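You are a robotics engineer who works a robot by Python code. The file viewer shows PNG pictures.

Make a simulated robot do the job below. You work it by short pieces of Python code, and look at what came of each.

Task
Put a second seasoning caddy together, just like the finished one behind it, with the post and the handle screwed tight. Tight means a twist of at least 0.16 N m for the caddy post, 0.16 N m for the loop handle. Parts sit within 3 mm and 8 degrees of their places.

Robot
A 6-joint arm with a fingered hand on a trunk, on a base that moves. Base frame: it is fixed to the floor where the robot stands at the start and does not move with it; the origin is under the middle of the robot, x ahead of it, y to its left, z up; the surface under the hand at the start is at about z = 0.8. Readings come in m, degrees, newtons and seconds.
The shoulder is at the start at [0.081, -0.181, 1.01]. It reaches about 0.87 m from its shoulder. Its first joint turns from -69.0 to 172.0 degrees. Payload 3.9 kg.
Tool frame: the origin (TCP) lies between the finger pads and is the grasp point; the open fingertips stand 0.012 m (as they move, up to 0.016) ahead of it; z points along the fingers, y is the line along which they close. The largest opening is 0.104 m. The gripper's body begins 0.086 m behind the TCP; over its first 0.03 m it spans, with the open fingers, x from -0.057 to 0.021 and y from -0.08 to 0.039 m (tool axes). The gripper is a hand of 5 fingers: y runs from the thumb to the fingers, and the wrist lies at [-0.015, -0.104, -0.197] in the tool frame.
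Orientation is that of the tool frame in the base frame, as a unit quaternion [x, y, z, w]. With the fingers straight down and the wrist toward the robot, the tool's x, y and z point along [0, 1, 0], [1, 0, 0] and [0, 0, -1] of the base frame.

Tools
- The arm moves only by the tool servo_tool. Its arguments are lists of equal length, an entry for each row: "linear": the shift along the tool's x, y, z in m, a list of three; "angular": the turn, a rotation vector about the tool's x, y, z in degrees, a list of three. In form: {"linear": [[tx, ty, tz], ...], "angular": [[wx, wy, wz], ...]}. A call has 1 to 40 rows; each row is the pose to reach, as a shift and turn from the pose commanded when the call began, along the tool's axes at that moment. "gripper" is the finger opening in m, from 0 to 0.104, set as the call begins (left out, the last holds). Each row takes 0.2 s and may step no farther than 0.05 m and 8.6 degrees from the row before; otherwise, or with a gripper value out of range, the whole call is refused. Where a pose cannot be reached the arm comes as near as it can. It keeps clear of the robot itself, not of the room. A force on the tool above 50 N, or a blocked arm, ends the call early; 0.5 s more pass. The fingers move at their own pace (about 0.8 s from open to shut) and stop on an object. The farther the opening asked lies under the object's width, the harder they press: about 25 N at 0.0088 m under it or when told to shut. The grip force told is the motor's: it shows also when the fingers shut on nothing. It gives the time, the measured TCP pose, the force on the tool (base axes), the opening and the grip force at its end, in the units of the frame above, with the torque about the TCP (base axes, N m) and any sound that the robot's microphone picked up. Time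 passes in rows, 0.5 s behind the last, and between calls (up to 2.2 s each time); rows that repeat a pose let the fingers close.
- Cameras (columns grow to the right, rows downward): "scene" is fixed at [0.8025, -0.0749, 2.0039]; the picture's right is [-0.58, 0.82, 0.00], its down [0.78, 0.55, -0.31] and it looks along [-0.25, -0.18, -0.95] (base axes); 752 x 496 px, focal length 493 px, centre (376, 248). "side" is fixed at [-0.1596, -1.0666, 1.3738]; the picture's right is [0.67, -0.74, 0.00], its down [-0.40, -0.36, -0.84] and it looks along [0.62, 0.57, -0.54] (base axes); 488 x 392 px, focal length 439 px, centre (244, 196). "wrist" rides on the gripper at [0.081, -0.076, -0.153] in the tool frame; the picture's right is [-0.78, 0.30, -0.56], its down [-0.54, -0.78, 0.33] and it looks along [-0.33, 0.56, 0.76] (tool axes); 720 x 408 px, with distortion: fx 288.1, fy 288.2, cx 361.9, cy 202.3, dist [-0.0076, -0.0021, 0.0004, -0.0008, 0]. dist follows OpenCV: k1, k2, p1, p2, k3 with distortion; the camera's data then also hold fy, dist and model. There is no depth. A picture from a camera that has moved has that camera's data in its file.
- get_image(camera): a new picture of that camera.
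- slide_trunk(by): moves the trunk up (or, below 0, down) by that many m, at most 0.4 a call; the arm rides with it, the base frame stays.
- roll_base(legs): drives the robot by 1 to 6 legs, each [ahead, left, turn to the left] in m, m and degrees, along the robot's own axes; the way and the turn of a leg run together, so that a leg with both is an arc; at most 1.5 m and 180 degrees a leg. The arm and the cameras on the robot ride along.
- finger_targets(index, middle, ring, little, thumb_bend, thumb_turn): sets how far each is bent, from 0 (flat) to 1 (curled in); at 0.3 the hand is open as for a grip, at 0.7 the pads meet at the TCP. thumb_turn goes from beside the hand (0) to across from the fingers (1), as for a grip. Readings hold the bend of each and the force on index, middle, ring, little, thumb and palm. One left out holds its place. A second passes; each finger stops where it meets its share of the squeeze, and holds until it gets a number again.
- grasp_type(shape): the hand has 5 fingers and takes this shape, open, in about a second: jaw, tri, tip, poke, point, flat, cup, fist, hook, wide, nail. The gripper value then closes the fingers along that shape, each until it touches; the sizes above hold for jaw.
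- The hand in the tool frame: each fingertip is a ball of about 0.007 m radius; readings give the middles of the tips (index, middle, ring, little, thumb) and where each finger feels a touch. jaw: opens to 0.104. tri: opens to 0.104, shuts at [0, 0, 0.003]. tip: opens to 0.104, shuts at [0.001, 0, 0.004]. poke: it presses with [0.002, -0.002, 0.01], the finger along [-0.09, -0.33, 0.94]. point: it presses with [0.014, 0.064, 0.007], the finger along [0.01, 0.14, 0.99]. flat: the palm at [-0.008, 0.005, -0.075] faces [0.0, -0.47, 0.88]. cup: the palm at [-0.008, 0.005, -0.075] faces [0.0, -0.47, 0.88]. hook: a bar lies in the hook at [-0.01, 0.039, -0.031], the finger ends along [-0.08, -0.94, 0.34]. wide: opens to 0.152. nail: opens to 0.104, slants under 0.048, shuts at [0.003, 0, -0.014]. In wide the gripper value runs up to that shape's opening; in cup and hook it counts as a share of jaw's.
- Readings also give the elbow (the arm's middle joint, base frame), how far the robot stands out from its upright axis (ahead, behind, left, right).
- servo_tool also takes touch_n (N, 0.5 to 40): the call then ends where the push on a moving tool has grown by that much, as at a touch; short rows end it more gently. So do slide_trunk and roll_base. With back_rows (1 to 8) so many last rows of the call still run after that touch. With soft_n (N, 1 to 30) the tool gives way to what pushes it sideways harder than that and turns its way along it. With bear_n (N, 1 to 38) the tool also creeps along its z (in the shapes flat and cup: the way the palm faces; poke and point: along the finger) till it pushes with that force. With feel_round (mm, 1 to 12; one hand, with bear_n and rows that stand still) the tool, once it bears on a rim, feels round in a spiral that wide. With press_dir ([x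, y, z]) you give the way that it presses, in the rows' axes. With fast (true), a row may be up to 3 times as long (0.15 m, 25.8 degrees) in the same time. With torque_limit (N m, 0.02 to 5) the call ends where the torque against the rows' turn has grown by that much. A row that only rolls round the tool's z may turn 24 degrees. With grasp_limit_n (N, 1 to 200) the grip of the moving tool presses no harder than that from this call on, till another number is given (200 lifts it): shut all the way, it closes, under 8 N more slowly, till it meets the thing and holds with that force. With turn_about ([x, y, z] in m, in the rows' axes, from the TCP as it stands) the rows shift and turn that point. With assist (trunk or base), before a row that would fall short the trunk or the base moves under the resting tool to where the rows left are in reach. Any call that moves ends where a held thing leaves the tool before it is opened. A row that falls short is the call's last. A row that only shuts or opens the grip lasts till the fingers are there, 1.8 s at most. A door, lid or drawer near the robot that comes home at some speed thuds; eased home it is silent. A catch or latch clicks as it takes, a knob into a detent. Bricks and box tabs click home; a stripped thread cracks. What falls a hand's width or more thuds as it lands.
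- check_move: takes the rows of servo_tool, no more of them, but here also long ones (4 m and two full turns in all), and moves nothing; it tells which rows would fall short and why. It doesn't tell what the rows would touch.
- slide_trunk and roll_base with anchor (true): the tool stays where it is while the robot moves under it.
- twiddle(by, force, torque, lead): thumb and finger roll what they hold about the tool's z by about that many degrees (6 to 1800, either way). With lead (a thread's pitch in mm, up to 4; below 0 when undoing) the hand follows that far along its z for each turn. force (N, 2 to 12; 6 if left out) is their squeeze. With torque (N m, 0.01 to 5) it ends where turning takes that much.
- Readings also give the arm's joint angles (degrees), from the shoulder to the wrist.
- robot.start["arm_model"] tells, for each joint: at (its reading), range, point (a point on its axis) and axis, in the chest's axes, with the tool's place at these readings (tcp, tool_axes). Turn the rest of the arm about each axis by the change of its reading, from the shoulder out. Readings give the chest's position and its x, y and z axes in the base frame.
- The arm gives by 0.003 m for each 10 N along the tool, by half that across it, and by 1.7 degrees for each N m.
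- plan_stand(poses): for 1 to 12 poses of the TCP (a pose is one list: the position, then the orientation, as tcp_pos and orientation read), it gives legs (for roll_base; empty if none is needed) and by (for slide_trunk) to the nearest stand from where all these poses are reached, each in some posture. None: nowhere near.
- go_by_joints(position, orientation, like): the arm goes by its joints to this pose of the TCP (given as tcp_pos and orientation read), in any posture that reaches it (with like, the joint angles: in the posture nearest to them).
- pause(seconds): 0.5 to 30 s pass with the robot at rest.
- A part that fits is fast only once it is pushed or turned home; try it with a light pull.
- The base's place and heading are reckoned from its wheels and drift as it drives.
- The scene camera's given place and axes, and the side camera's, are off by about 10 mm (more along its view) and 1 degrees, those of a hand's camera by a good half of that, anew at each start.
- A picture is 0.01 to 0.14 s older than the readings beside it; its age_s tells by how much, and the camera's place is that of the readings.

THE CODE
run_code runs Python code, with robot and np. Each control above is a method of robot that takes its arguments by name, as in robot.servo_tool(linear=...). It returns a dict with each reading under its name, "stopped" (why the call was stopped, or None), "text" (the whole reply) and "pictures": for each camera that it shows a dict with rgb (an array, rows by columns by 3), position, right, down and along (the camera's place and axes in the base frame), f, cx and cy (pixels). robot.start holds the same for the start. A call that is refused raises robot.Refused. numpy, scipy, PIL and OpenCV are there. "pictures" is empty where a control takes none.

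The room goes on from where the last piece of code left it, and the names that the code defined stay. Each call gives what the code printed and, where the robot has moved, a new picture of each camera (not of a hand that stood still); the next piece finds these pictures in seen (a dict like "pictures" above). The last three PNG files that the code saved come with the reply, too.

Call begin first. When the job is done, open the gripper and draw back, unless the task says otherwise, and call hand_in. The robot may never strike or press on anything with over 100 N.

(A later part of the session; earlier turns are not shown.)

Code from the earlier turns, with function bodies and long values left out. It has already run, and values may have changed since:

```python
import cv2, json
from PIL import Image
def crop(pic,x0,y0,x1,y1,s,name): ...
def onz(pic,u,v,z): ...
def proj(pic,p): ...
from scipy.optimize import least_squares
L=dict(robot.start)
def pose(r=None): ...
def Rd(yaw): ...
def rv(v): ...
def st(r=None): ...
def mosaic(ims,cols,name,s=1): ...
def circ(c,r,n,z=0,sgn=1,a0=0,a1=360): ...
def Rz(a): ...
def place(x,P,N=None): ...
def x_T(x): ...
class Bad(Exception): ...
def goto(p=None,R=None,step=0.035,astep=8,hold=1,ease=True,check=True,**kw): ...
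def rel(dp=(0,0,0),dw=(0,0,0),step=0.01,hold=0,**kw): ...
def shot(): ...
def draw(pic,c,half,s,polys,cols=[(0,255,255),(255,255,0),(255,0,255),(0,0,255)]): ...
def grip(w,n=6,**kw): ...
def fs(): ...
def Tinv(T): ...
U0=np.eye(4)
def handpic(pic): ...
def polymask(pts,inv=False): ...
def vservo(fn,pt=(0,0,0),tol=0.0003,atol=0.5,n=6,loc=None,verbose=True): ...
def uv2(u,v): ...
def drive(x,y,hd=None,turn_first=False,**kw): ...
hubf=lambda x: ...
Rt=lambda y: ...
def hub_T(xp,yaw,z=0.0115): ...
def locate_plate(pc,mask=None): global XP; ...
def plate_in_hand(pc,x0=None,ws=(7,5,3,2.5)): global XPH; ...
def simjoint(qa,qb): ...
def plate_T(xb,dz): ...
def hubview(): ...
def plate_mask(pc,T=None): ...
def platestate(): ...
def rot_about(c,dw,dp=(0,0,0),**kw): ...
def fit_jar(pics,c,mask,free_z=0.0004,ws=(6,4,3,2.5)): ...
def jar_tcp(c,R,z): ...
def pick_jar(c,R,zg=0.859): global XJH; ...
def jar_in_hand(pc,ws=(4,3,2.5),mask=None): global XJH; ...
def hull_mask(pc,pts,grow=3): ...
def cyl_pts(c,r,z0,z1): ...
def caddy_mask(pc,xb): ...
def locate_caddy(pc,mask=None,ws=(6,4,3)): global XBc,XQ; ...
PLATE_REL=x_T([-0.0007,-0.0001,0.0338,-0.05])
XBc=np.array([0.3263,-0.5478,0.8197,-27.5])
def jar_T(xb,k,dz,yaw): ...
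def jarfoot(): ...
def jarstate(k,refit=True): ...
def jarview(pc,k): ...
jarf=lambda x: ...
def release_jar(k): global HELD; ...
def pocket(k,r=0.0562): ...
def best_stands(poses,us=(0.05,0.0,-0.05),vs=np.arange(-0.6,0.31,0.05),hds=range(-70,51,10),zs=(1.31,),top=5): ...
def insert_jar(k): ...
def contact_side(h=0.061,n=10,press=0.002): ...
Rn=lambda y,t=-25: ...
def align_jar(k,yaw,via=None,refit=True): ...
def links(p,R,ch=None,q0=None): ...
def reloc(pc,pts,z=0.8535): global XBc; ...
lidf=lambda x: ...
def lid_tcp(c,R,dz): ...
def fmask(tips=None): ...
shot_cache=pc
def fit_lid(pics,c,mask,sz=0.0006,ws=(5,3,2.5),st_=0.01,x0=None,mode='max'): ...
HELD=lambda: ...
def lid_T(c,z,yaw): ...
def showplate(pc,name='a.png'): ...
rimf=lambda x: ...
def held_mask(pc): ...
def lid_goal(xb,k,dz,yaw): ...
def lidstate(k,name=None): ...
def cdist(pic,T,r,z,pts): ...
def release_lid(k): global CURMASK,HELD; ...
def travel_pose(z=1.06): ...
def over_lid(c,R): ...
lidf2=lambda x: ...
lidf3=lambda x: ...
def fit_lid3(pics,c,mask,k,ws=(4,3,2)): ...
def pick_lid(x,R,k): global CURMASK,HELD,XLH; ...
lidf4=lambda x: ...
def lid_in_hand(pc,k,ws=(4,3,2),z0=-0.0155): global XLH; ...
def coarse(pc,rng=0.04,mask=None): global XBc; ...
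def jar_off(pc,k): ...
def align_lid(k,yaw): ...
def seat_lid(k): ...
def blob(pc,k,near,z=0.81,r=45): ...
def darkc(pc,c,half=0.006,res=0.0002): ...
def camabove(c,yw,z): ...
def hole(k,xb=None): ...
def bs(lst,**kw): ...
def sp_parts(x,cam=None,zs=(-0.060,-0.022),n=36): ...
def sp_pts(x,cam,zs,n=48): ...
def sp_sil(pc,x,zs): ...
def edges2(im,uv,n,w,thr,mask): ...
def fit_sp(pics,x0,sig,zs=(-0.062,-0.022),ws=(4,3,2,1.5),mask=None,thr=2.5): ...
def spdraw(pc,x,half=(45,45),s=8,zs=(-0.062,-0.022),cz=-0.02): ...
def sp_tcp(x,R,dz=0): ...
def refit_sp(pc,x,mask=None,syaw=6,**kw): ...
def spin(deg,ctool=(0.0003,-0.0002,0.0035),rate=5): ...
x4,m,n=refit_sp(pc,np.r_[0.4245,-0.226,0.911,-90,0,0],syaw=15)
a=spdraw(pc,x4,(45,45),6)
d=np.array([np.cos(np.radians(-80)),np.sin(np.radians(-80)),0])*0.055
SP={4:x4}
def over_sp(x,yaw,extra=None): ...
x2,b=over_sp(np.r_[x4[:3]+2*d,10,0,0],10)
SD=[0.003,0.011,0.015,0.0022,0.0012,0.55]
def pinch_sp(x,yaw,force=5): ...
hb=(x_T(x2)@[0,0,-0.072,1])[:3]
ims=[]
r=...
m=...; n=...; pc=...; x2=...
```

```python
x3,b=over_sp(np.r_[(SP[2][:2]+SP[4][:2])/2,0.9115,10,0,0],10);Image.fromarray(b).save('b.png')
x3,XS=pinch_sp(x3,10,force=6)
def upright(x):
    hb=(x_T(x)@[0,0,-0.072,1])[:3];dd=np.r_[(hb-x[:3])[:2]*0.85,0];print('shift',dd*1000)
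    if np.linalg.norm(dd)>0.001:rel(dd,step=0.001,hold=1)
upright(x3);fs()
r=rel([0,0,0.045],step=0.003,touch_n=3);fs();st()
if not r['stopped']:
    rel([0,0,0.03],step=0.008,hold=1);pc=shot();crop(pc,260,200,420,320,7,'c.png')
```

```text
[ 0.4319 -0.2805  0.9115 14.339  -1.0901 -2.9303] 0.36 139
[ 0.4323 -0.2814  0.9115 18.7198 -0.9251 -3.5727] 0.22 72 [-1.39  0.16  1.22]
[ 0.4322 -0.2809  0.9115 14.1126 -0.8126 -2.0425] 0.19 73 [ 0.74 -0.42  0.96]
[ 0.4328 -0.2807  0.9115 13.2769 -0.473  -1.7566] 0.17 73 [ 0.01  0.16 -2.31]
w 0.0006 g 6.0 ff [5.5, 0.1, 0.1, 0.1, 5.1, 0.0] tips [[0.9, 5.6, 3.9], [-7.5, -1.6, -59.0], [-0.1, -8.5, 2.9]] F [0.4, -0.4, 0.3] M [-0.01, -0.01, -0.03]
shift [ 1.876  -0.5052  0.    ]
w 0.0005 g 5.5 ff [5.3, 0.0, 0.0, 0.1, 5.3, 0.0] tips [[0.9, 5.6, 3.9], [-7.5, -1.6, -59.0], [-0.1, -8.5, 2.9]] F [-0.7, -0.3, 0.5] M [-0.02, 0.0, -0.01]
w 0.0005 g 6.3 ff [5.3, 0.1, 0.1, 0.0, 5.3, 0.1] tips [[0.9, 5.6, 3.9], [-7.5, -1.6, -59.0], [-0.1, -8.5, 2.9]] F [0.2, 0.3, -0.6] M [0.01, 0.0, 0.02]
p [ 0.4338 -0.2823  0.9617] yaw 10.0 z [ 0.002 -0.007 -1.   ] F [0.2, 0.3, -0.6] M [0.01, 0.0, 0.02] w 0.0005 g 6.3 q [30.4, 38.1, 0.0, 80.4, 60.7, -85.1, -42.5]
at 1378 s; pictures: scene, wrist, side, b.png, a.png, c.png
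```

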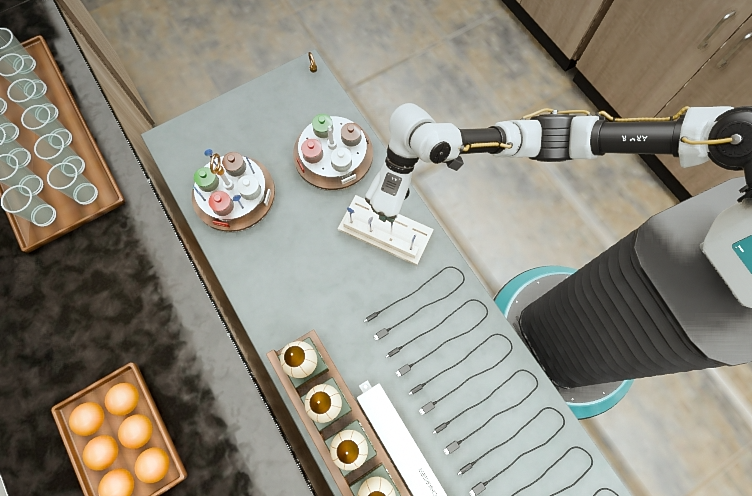

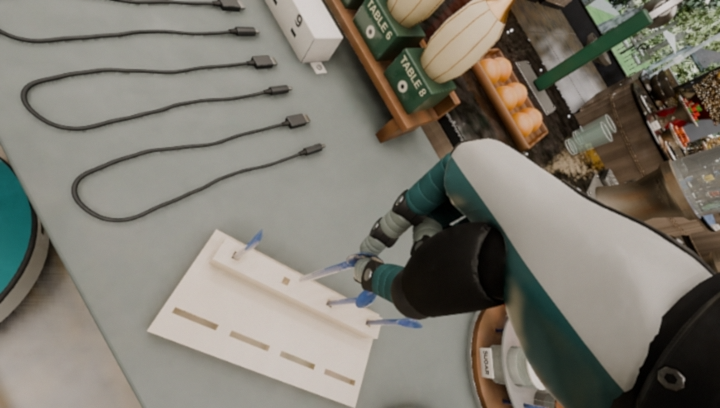

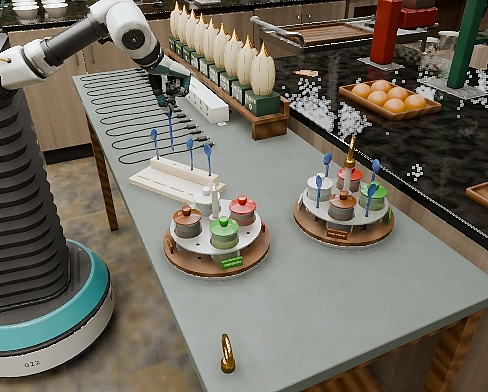

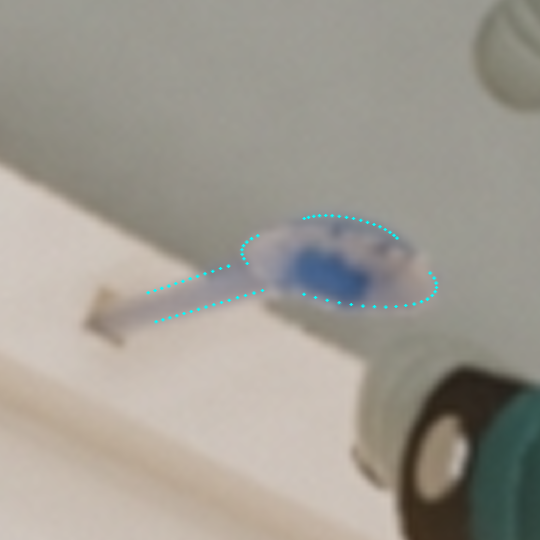

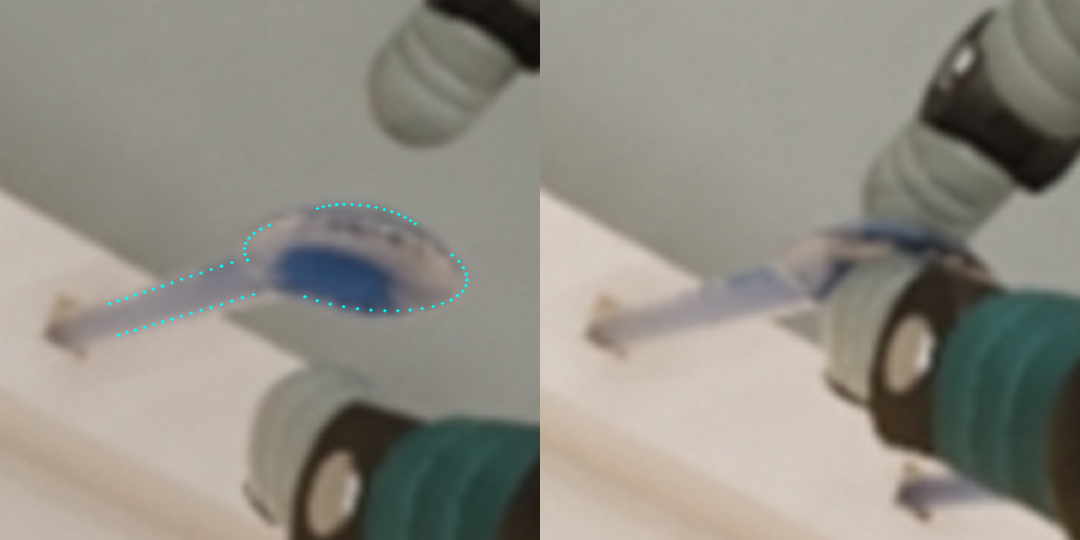

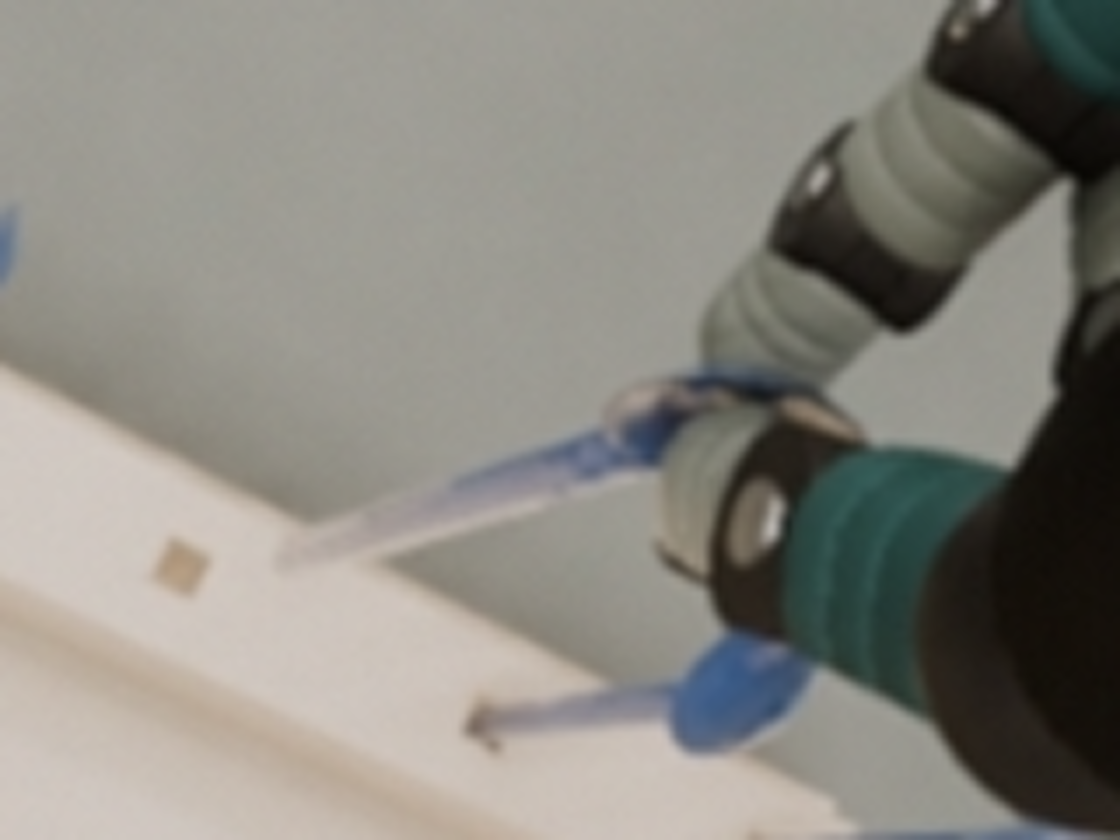

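```python
goto([0.50,-0.28,1.0],Rd(5),step=0.015);goto([0.55,-0.31,0.96],Rd(-10),step=0.015);st();fs()
pc=shot();hp=handpic(pc);crop(pc,280,230,400,300,10,'a.png')
print(proj(hp,np.array([[0,0,-0.0035],[0,0,-0.1],[0,0,-0.11],[0,0,-0.12]])))
```

```text
p [ 0.549  -0.3102  0.9615] yaw -10.0 z [ 0.001 -0.007 -1.   ] F [-0.4, 0.4, -0.3] M [-0.02, -0.02, -0.01] w 0.001 g 6.0 q [49.5, 21.2, 0.0, 55.5, 33.4, -74.1, -32.3]
w 0.001 g 6.0 ff [5.8, 0.1, 0.1, 0.0, 5.8, 0.1] tips [[0.9, 5.6, 3.9], [-7.5, -1.6, -59.0], [-0.1, -8.5, 2.9]] F [-0.4, 0.4, -0.3] M [-0.02, -0.02, -0.01]
[[368.2882 255.8949]
 [308.0869 276.5024]
 [303.7529 277.9844]
 [299.6607 279.3835]]
at 1381 s; pictures: scene, wrist, side, a.png
```

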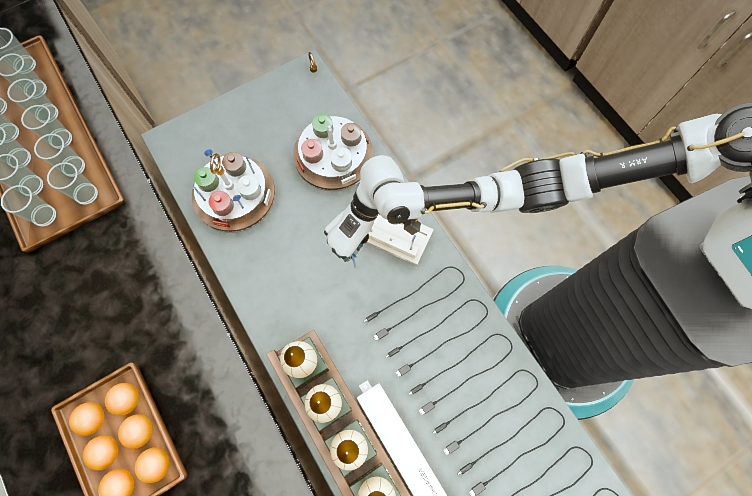

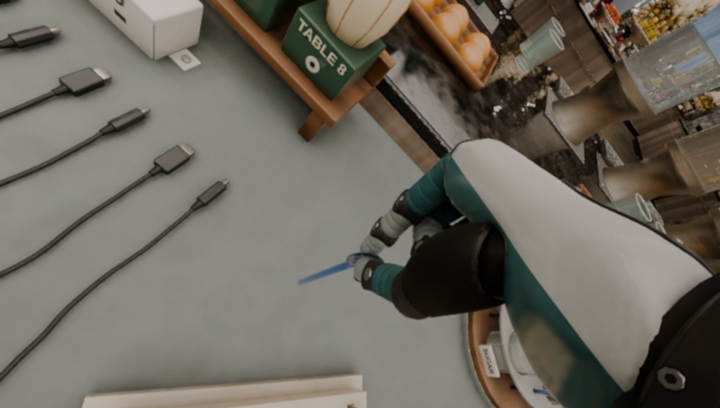

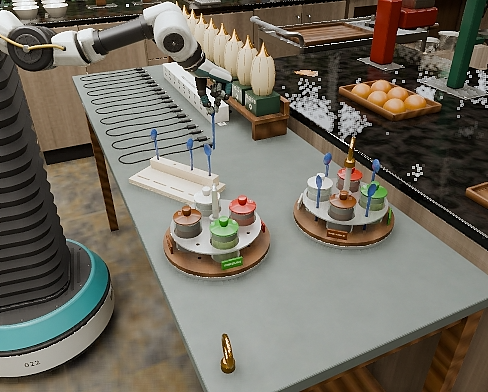

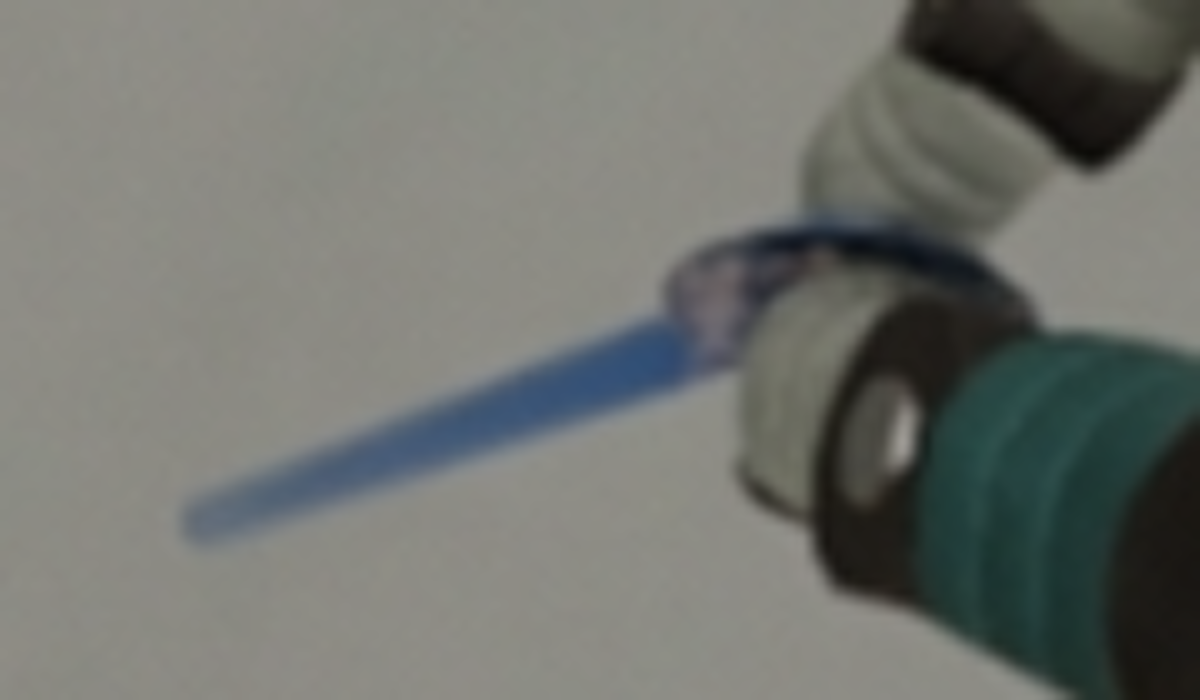

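```python
rel([0,0,-0.035],step=0.008,touch_n=1.5)
r=rel([0,0,-0.024],step=0.001,touch_n=1.0);st();fs();pcT=shot();print(pcT['T'][:3,3]);crop(pcT,280,230,400,300,8,'a.png')
rel([0,0,0.03],step=0.005,hold=1);pc=shot();crop(pc,280,230,400,300,8,'b.png')
```

```text
STOPPED: stopped in row 18: the force on the tool changed by as much as was asked; the commanded pose now lies on the row's line, as far along as the tool got
p [ 0.5486 -0.3113  0.9112] yaw -10.0 z [ 0.001 -0.007 -1.   ] F [0.1, -0.4, 2.0] M [-0.02, 0.03, -0.02] w 0.0028 g 6.2 q [49.4, 20.1, 0.0, 46.9, 34.1, -66.4, -36.9]
w 0.0028 g 6.2 ff [5.9, 0.0, 0.0, 0.0, 6.0, 0.1] tips [[0.9, 5.6, 3.9], [-7.5, -1.6, -59.0], [-0.4, -8.8, 2.0]] F [0.1, -0.4, 2.0] M [-0.02, 0.03, -0.02]
[ 0.5488 -0.3111  0.9117]
at 1390 s; pictures: scene, wrist, side, a.png, b.png
```

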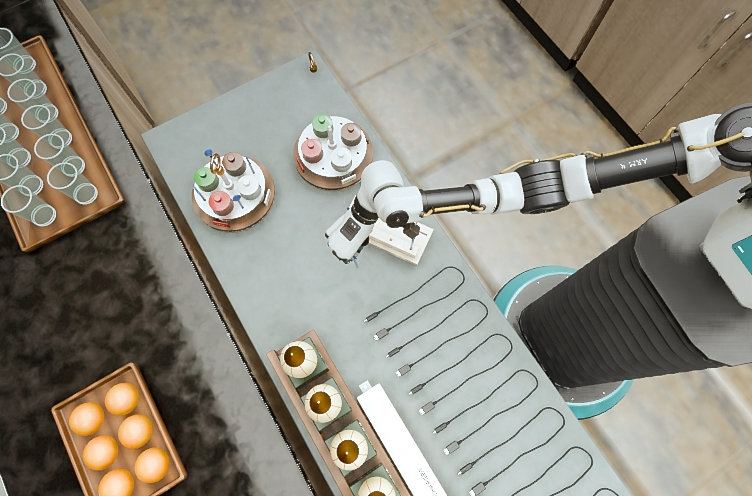

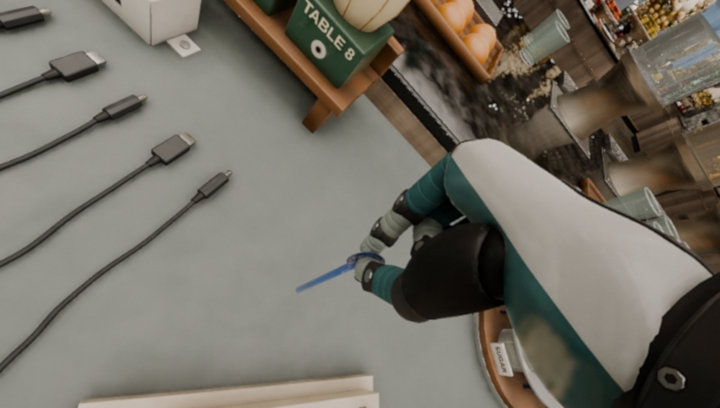

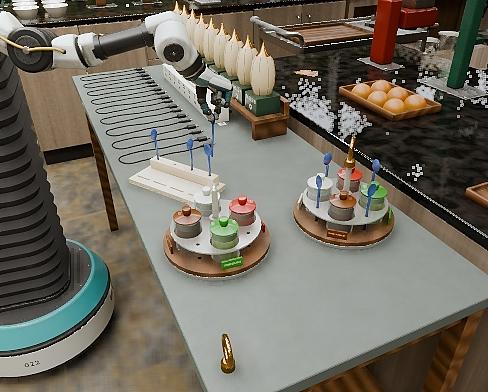

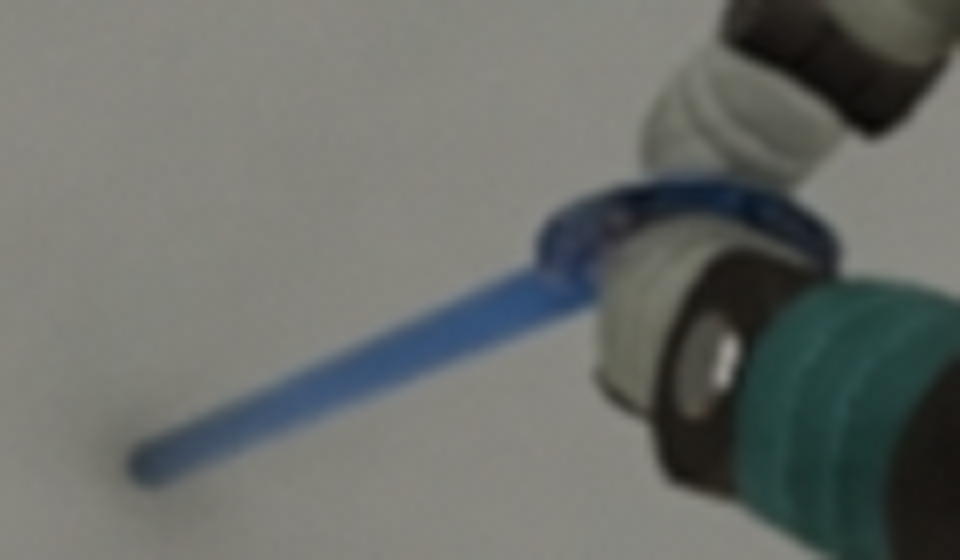

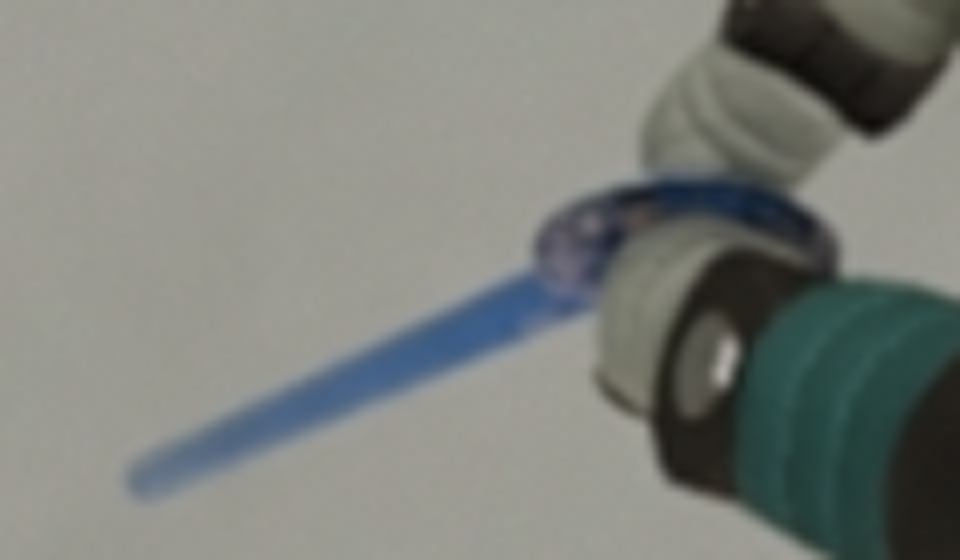

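```python
SL=0.1075
def sph_pts(x,cam,L_):
    T=x_T(x[:6]);P0=sp_pts(np.r_[x[:6]],cam,(-L_+0.003,-0.02));v=(Tinv(T)@np.r_[cam,1])[:3];a=np.arctan2(v[1],v[0])+np.radians(np.linspace(-70,70,9))
    e=np.c_[SD[3]*np.cos(a),SD[3]*np.sin(a),0*a-L_];return np.vstack([P0,e@T[:3,:3].T+T[:3,3]])
def sph_sil(pc,x,L_):
    idx,n,uv=sp_sil(pc,x,(-L_+0.003,-0.02));uv=proj(pc,sph_pts(x,pc['position'],L_));c=proj(pc,(x_T(x[:6])@[0,0,-L_,1])[:3])[0]
    ne=uv[128:]-c;ne/=np.linalg.norm(ne,axis=1,keepdims=True);return np.r_[idx,np.arange(128,137)],np.vstack([n,ne])
def pinch_mask():
    m=fmask();m[235:262,340:390]=False
    m|=polymask([(353,270),(356,260),(362,256),(372,256),(385,261),(400,265),(400,310),(353,290)])|polymask([(358,251),(358,235),(390,235),(382,253),(370,249.5)])
    return m
def fit_sph(hp,x0,sig,L_,ws=(5,3,2,1.5),thr=1.2,mask=None):
    x0=np.array(x0,float);x=x0.copy();sig=np.array(sig,float);mask=pinch_mask() if mask is None else mask
    for w in ws:
        idx,n=sph_sil(hp,x,L_);uv=proj(hp,sph_pts(x,hp['position'],L_));e,ok=edges2(hp['rgb'],uv[idx],n,w,thr,mask);idx,n,e=idx[ok],n[ok],e[ok];c=max(0.5,w/3)
        wt=np.where(idx<96,0.6,1.0)
        def f(xx):
            r=np.sum((proj(hp,sph_pts(xx,hp['position'],L_))[idx]-e)*n,1)
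            return np.r_[wt*np.sign(r)*c*np.sqrt(np.log1p((r/c)**2))/0.5,(xx-x0)/sig]
        s=least_squares(f,x,x_scale=sig);x=s.x
    return x,round(np.median(np.abs(s.fun[:-6]))*0.5,2),(int((idx<96).sum()),int(((idx>=96)&(idx<128)).sum()),int((idx>=128).sum()))
def sph_draw(hp,x,L_=None,s=9,gain=1):
    L_=L_ or SL;idx,n=sph_sil(hp,x,L_);return draw(hp,[0,0,-0.045],(60,36),s,[sph_pts(x,hp['position'],L_)[idx]])
def x_from_tip(hp,uv,o,yaw,L_):
    p=onz(hp,*uv,o[2]-L_);a=(o-p)/np.linalg.norm(o-p);return np.r_[o,yaw,-np.degrees(a[1]),np.degrees(a[0])]
hpT=handpic(pcT);ims=[]
tipw=onz(pcT,298.6,288.3,0.7997);tipU=(U0@Tinv(pcT['T'])@np.r_[tipw,1])[:3];print('tip',tipU*1000)
for p,uv in((pcT,(298.6,288.3)),(pc,(298.3,290))):
    hp=handpic(p);x0=x_from_tip(hp,uv,np.array([-0.002,0.0003,-0.005]),0,SL)
    x,m,n=fit_sph(hp,x0,[.0004,.002,.002,8,3,3],SL);print((x[:3]*1000).round(2),x[3:].round(1),m,n,'tip',((x_T(x)@[0,0,-SL,1])[:3]*1000).round(2));ims.append(sph_draw(hp,x))
mosaic(ims,1,'a.png')
```

```text
tip [  -9.8933    0.0331 -112.0118]
[-2.01  0.59 -4.08] [1.7 0.4 4.2] 0.22 (23, 30, 9) tip [  -9.95    1.3  -111.28]
[-2.03  0.75 -4.08] [ 1.7 -0.   5. ] 0.23 (24, 30, 9) tip [ -11.37    0.72 -111.17]
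at 1390 s; pictures: a.png
```

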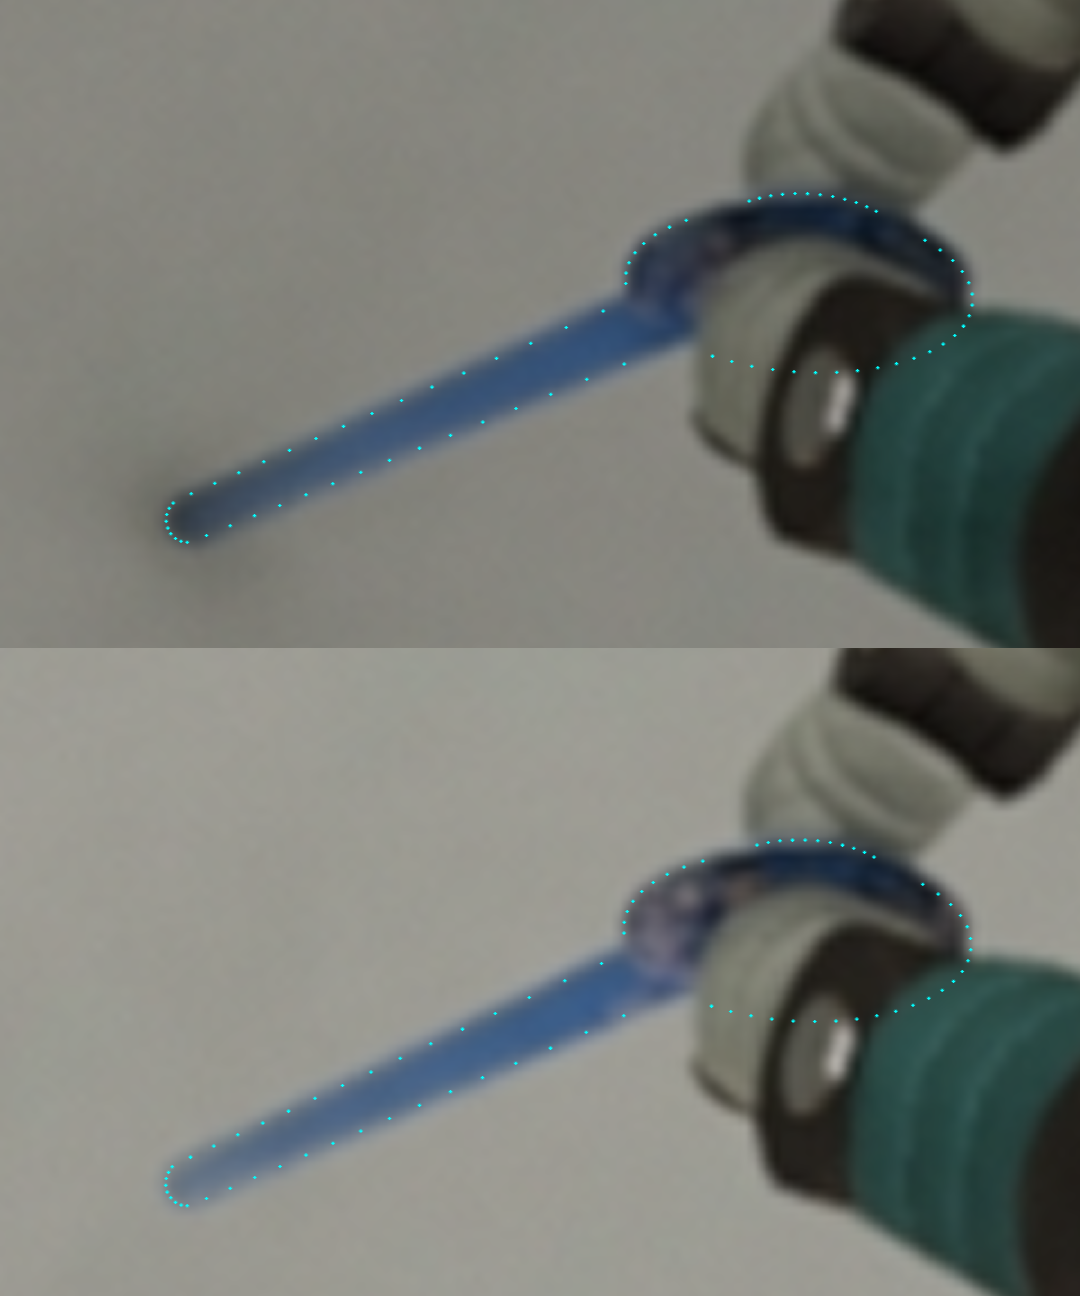

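```python
SL=0.108
XSH=Tinv(U0)@x_T(x)
def sp_in_hand(pc,sig=(.0004,.001,.0005,3,3,3),ws=(4,3,2,1.5),thr=1.0,y0=None):
    global XSH
    hp=handpic(pc);T=U0@XSH;n=T[:3,2];M=cv2.Rodrigues(np.radians([-np.degrees(n[1]),np.degrees(n[0]),0.]))[0].T@T[:3,:3]
    x0=np.r_[T[:3,3],np.degrees(np.arctan2(M[1,0],M[0,0])),-np.degrees(n[1]),np.degrees(n[0])]
    if y0 is not None:x0[0]=y0
    x,m,k=fit_sph(hp,x0,sig,SL,ws=ws,thr=thr);XSH=Tinv(U0)@x_T(x)
    print('spoon',(x[:3]*1000).round(2),x[3:].round(1),m,k,'tip',((x_T(x)@[0,0,-SL,1])[:3]*1000).round(2));return sph_draw(hp,x)
def sptip():return (XSH@[0,0,-SL,1])[:3]
def sp_T(xb,k,dz,off=(0,0),lean=(0,0)):
    """tool pose with the spoon's tip dz above the plate top over hole k, hollow outward"""
    Tq=x_T(xb)@PLATE_REL;h=(Tq@np.r_[Rz(45+90*k)@[0.071,0,0],1])[:3]+[off[0],off[1],dz]
    T=np.eye(4);T[:3,:3]=rv([-lean[1],lean[0],0])@Rz(xb[3]+45+90*k+180);T[:3,3]=h+T[:3,:3]@[0,0,SL];return T@Tinv(XSH)
HELD=lambda:np.vstack([cyl_pts((0,0),.005,-SL-0.003,0),cyl_pts((0,0),.012,-0.016,0.016)])@XSH[:3,:3].T+XSH[:3,3]
CURMASK=fmask()
goto([0.53,-0.30,1.09],Rd(-15),step=0.02)
travel_pose(1.09);drive(*uv2(0.045,0.28),-37);st();fs()
Td=sp_T(XBc,1,0.105);print(links(Td[:3,3],Td[:3,:3])[0]);goto(Td[:3,3],Td[:3,:3],step=0.02,astep=6);st()
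pc=shot();print(coarse(pc));showplate(pc)
```

```text
odo [0.1481, 0.2436, -37.1] uv [0.0431 0.2818]
p [ 0.3663 -0.297   1.0904] yaw -37.0 z [-0.005  0.002 -1.   ] F [0.8, 0.7, -0.1] M [-0.01, -0.06, 0.03] w 0.0027 g 6.4 q [31.0, 17.9, 0.0, 117.0, 18.8, -109.6, 8.2]
w 0.0027 g 6.4 ff [5.1, 0.0, 0.0, 0.0, 5.0, 0.1] tips [[0.9, 5.6, 3.9], [-7.5, -1.6, -59.0], [1.7, -8.6, 1.4]] F [0.8, 0.7, -0.1] M [-0.01, -0.06, 0.03]
[ 36.  31.   0.  87.   7. -88.  30.]
p [ 0.2975 -0.4856  1.0691] yaw -74.9 z [ 0.016 -0.087 -0.996] F [0.4, 0.8, -0.1] M [0.0, 0.05, 0.01] w 0.0013 g 6.1 q [36.1, 30.4, 0.0, 88.5, 5.8, -88.6, 29.4]
coarse -0.0085 0.005 3220.5579
yaw (np.float32(108.82662), np.float64(-0.5))
(array([  0.3091,  -0.549 ,   0.8196, -28.23  ]), np.float64(0.12703475975455936), 94)
at 1400 s; pictures: scene, wrist, side, a.png
```

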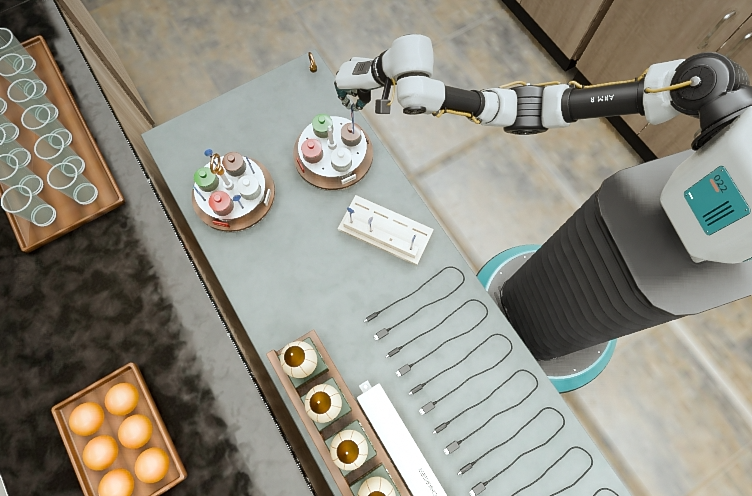

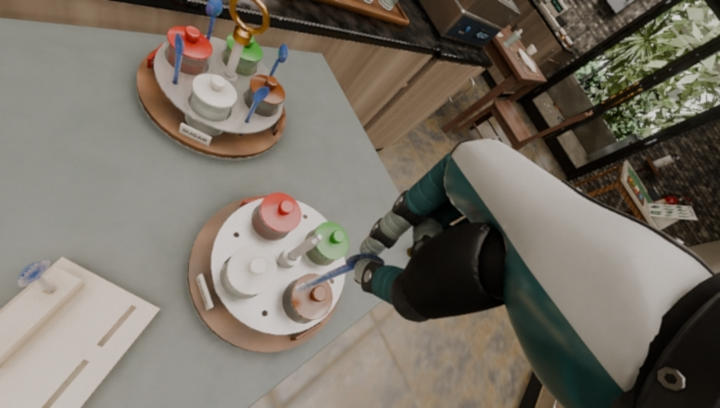

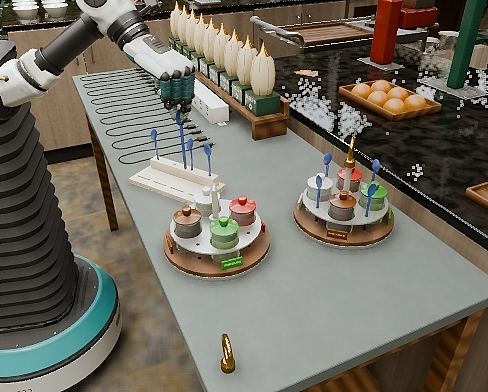

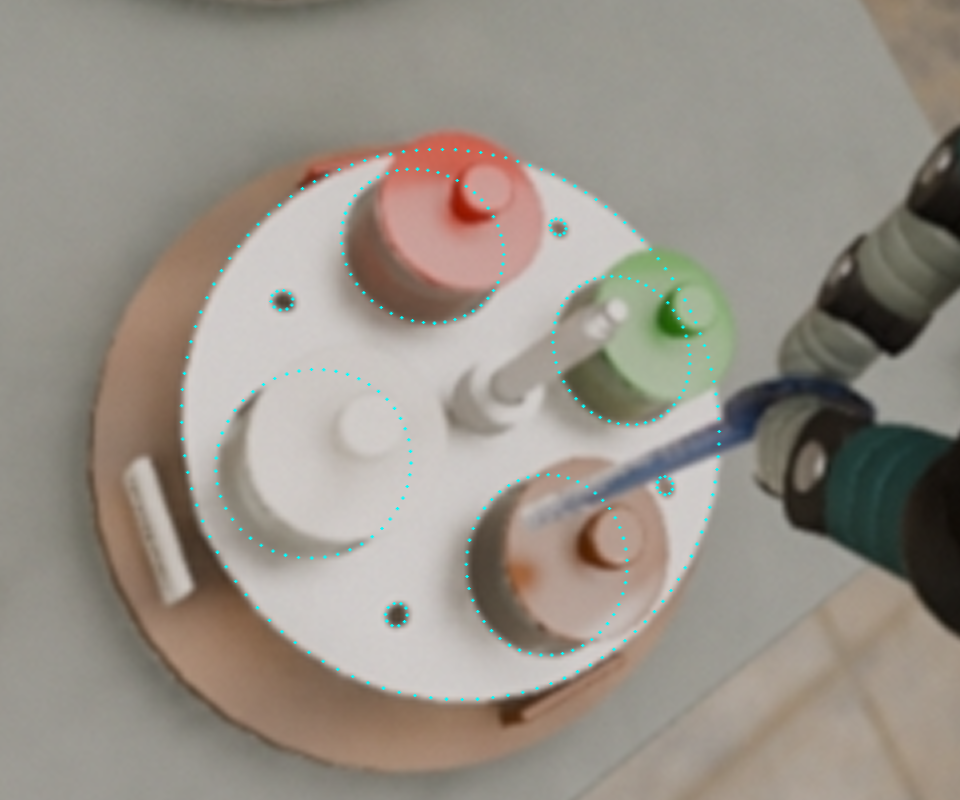

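```python
Td=sp_T(XBc,1,0.02);r=goto(Td[:3,3],Td[:3,:3],step=0.01,touch_n=1.5,hold=2);fs()
pc=shot();print(locate_caddy(pc,CURMASK));a=sp_in_hand(pc,sig=(.001,.002,.0005,5,4,4),ws=(7,5,3,2,1.5));Image.fromarray(a).save('a.png')
```

```text
w 0.001 g 6.1 ff [5.4, 0.0, 0.0, 0.0, 5.4, 0.0] tips [[0.9, 5.6, 3.9], [-7.5, -1.6, -59.0], [1.0, -10.7, 3.7]] F [0.6, 0.4, -0.1] M [-0.01, 0.0, -0.02]
(array([  0.3092,  -0.5493,   0.8197, -28.2641]), np.float64(0.09793063996333533), 77)
spoon [-3.49  0.53 -4.19] [-4.7 -0.   3.4] 0.22 (21, 28, 9) tip [  -9.96    0.5  -111.99]
at 1404 s; pictures: scene, wrist, side, a.png
```

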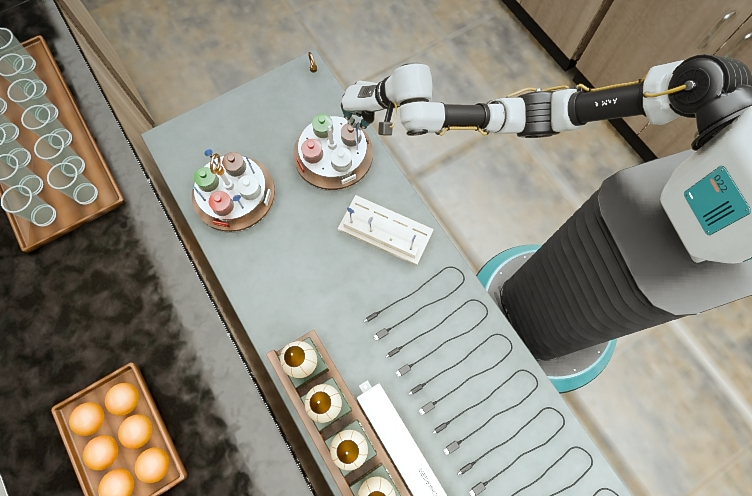

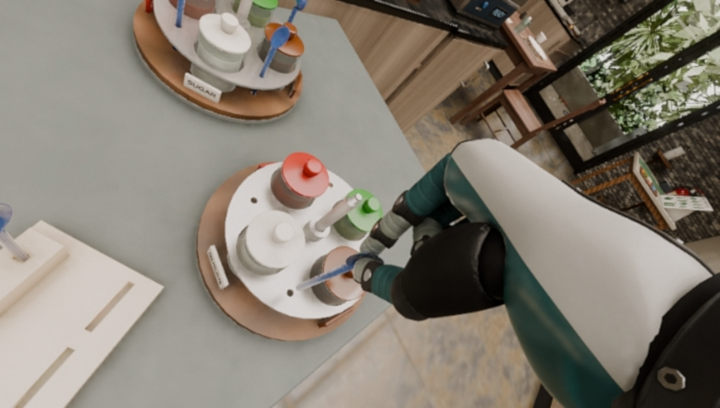

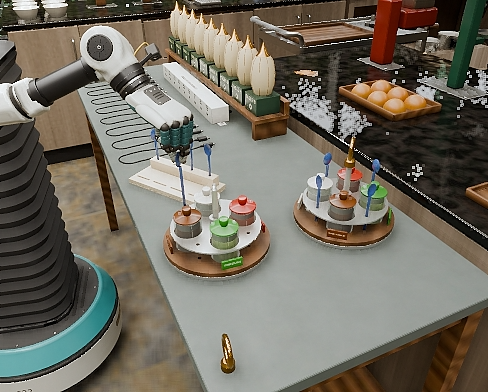

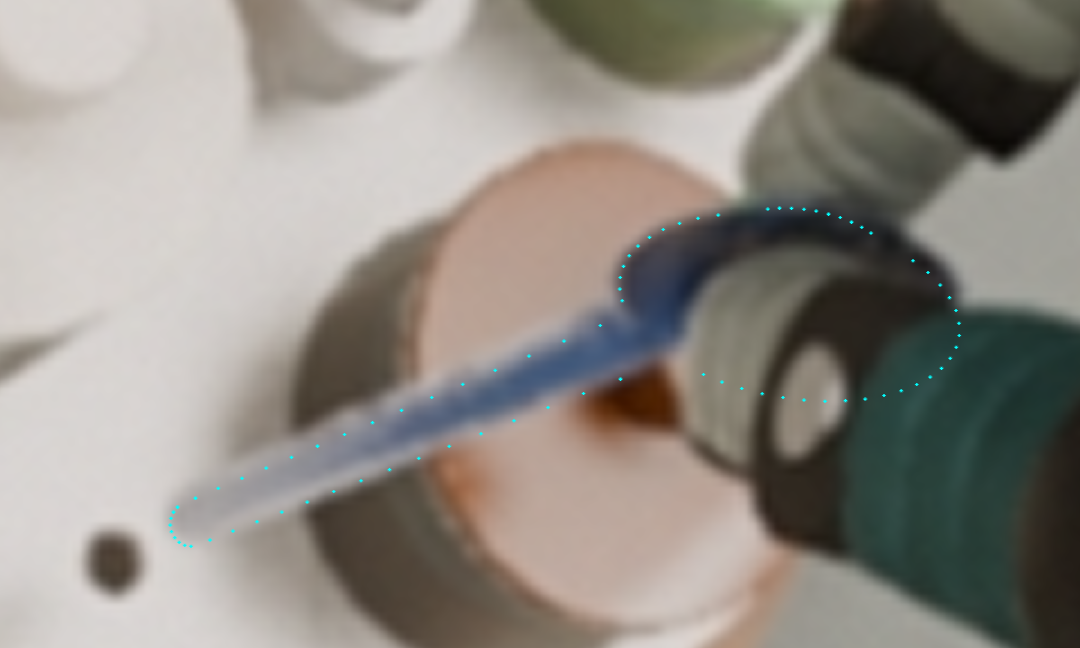

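```python
xt,m,n=fit_sph(hp,x,[.0004,.002,.0002,3,3,3],SL);XSH=Tinv(U0)@x_T(xt);print(xt,m,n,(x_T(xt)@[0,0,-SL,1])[:3]*1000)
def spview(k,pc=None,s=14):
    pc=pc or shot();xb,m,n=locate_caddy(pc,CURMASK);T=pc['T']@XSH;tip=(T@[0,0,-SL,1])[:3];h=place(XQ,(Rz(45+90*k)@[0.071,0,0])[None])[0]
    yw=(np.degrees(np.arctan2(T[1,0],T[0,0]))-(xb[3]+45+90*k+180)+180)%360-180
    print('tip-hole mm',((tip-h)*1000).round(2),'lean',np.degrees(T[:2,2]).round(2),'yaw err %.1f'%yw,'F',L['contact_force'],round(m,2),n)
    hp=handpic(pc);Tu=U0@XSH;nn=Tu[:3,2];xx=np.r_[Tu[:3,3],0,-np.degrees(nn[1]),np.degrees(nn[0])];Pm=sph_pts(xx,hp['position'],SL)[96:];Tw=pc['T']@Tinv(U0)
    ring=circ(h[:2],0.0032,16)[0]+[0,0,h[2]]
    return tip-h,draw(pc,h+[0,0,0.02],(32,20),s,[Pm@Tw[:3,:3].T+Tw[:3,3],ring],cols=[(255,0,0),(0,200,0)])
pc,xb,e=vservo(lambda xb:sp_T(xb,1,0.012),sptip(),tol=0.0005,n=4,loc=locate_caddy);e,a=spview(1)
pc,xb,e=vservo(lambda xb:sp_T(xb,1,0.003),sptip(),tol=0.0003,n=6,loc=locate_caddy);e,b=spview(1);mosaic([a,b],1,'a.png')
```

```text
[-0.002   0.0008 -0.0041  1.7899 -0.1156  4.8907] 0.23 (24, 30, 9) [ -11.2484    0.5634 -111.6714]
 err mm [-0.07 -0.64 -8.38] deg [-0.12  0.07  0.25] fit 0.09 80
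 err mm [-0.03  0.3   0.09] deg [-0.11  0.04  0.28] fit 0.10 76
tip-hole mm [ 0.04 -0.3  11.88] lean [-0.04 -0.11] yaw err -0.3 F [0.9, 0.4, -0.3] 0.1 75
 err mm [-0.03  0.3  -8.87] deg [-0.11  0.04  0.28] fit 0.11 75
 err mm [-0.24 -0.12 -0.19] deg [0.02 0.02 0.22] fit 0.14 76
tip-hole mm [0.18 0.1  3.2 ] lean [-0.02  0.02] yaw err -0.2 F [0.0, -0.2, -0.4] 0.15 75
at 1406 s; pictures: scene, wrist, side, a.png
```

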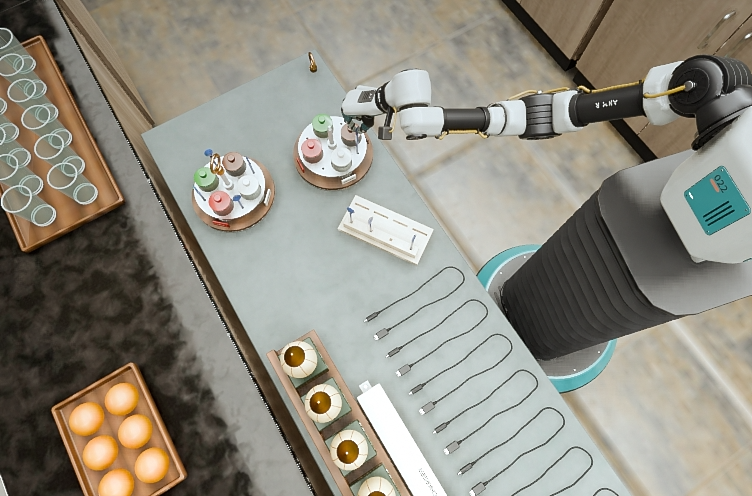

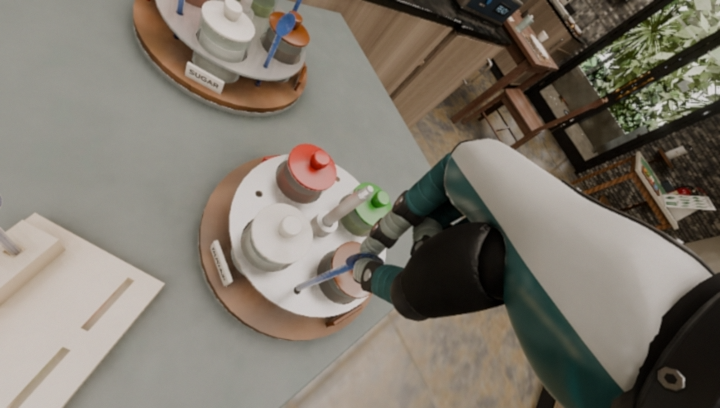

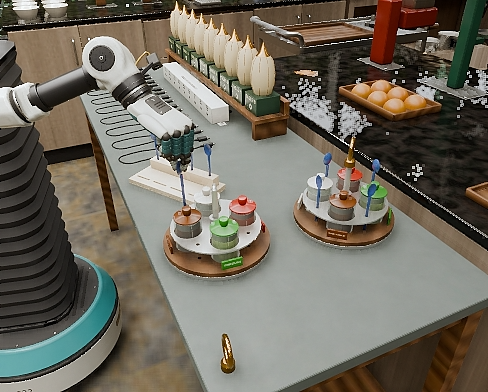

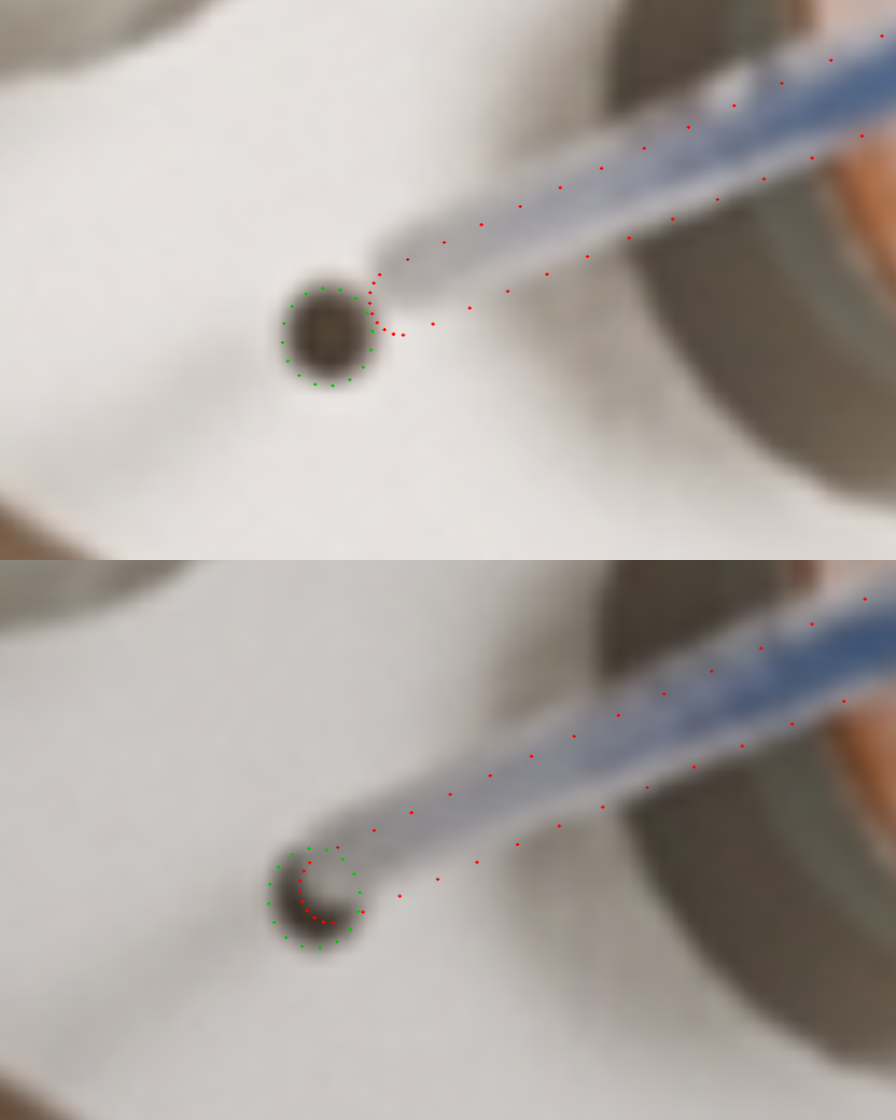

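```python
def nudge_tip(du,dv):
    global XSH
    hp=handpic(shot_cache);T=U0@XSH;tip=(T@[0,0,-SL,1])[:3];uv=proj(hp,tip)[0]+[du,dv];p=onz(hp,*uv,tip[2]);a0=T[:3,2];a1=T[:3,3]-p;a1/=np.linalg.norm(a1)
    T=T.copy();T[:3,:3]=cv2.Rodrigues(np.cross(a0,a1))[0]@T[:3,:3];XSH=Tinv(U0)@T;print('tip',(T@[0,0,-SL,1])[:3]*1000)
nudge_tip(0.2,-1.2)
pc,xb,e=vservo(lambda xb:sp_T(xb,1,0.003),sptip(),tol=0.0003,n=6,loc=locate_caddy);e,b=spview(1);Image.fromarray(b).save('a.png')
```

```text
tip [ -10.222     0.8382 -111.7545]
 err mm [-0.68  0.83 -0.21] deg [0.51 0.3  0.15] fit 0.14 75
 err mm [0.29 0.22 0.22] deg [-0.1   0.04 -0.37] fit 0.14 75
 err mm [0.43 0.4  0.31] deg [-0.08  0.05 -0.44] fit 0.11 76
 err mm [-1.03 -0.12 -0.86] deg [0.23 0.3  0.13] fit 0.13 75
 err mm [ 0.13 -0.68  0.37] deg [-0.28 -0.01  0.15] fit 0.11 76
 err mm [-1.02  0.38  0.32] deg [-0.28 -0.03  0.19] fit 0.13 75
tip-hole mm [ 1.01 -0.38  2.68] lean [ 0.03 -0.28] yaw err -0.2 F [0.4, 1.1, -0.2] 0.13 75
at 1409 s; pictures: scene, wrist, side, a.png
```

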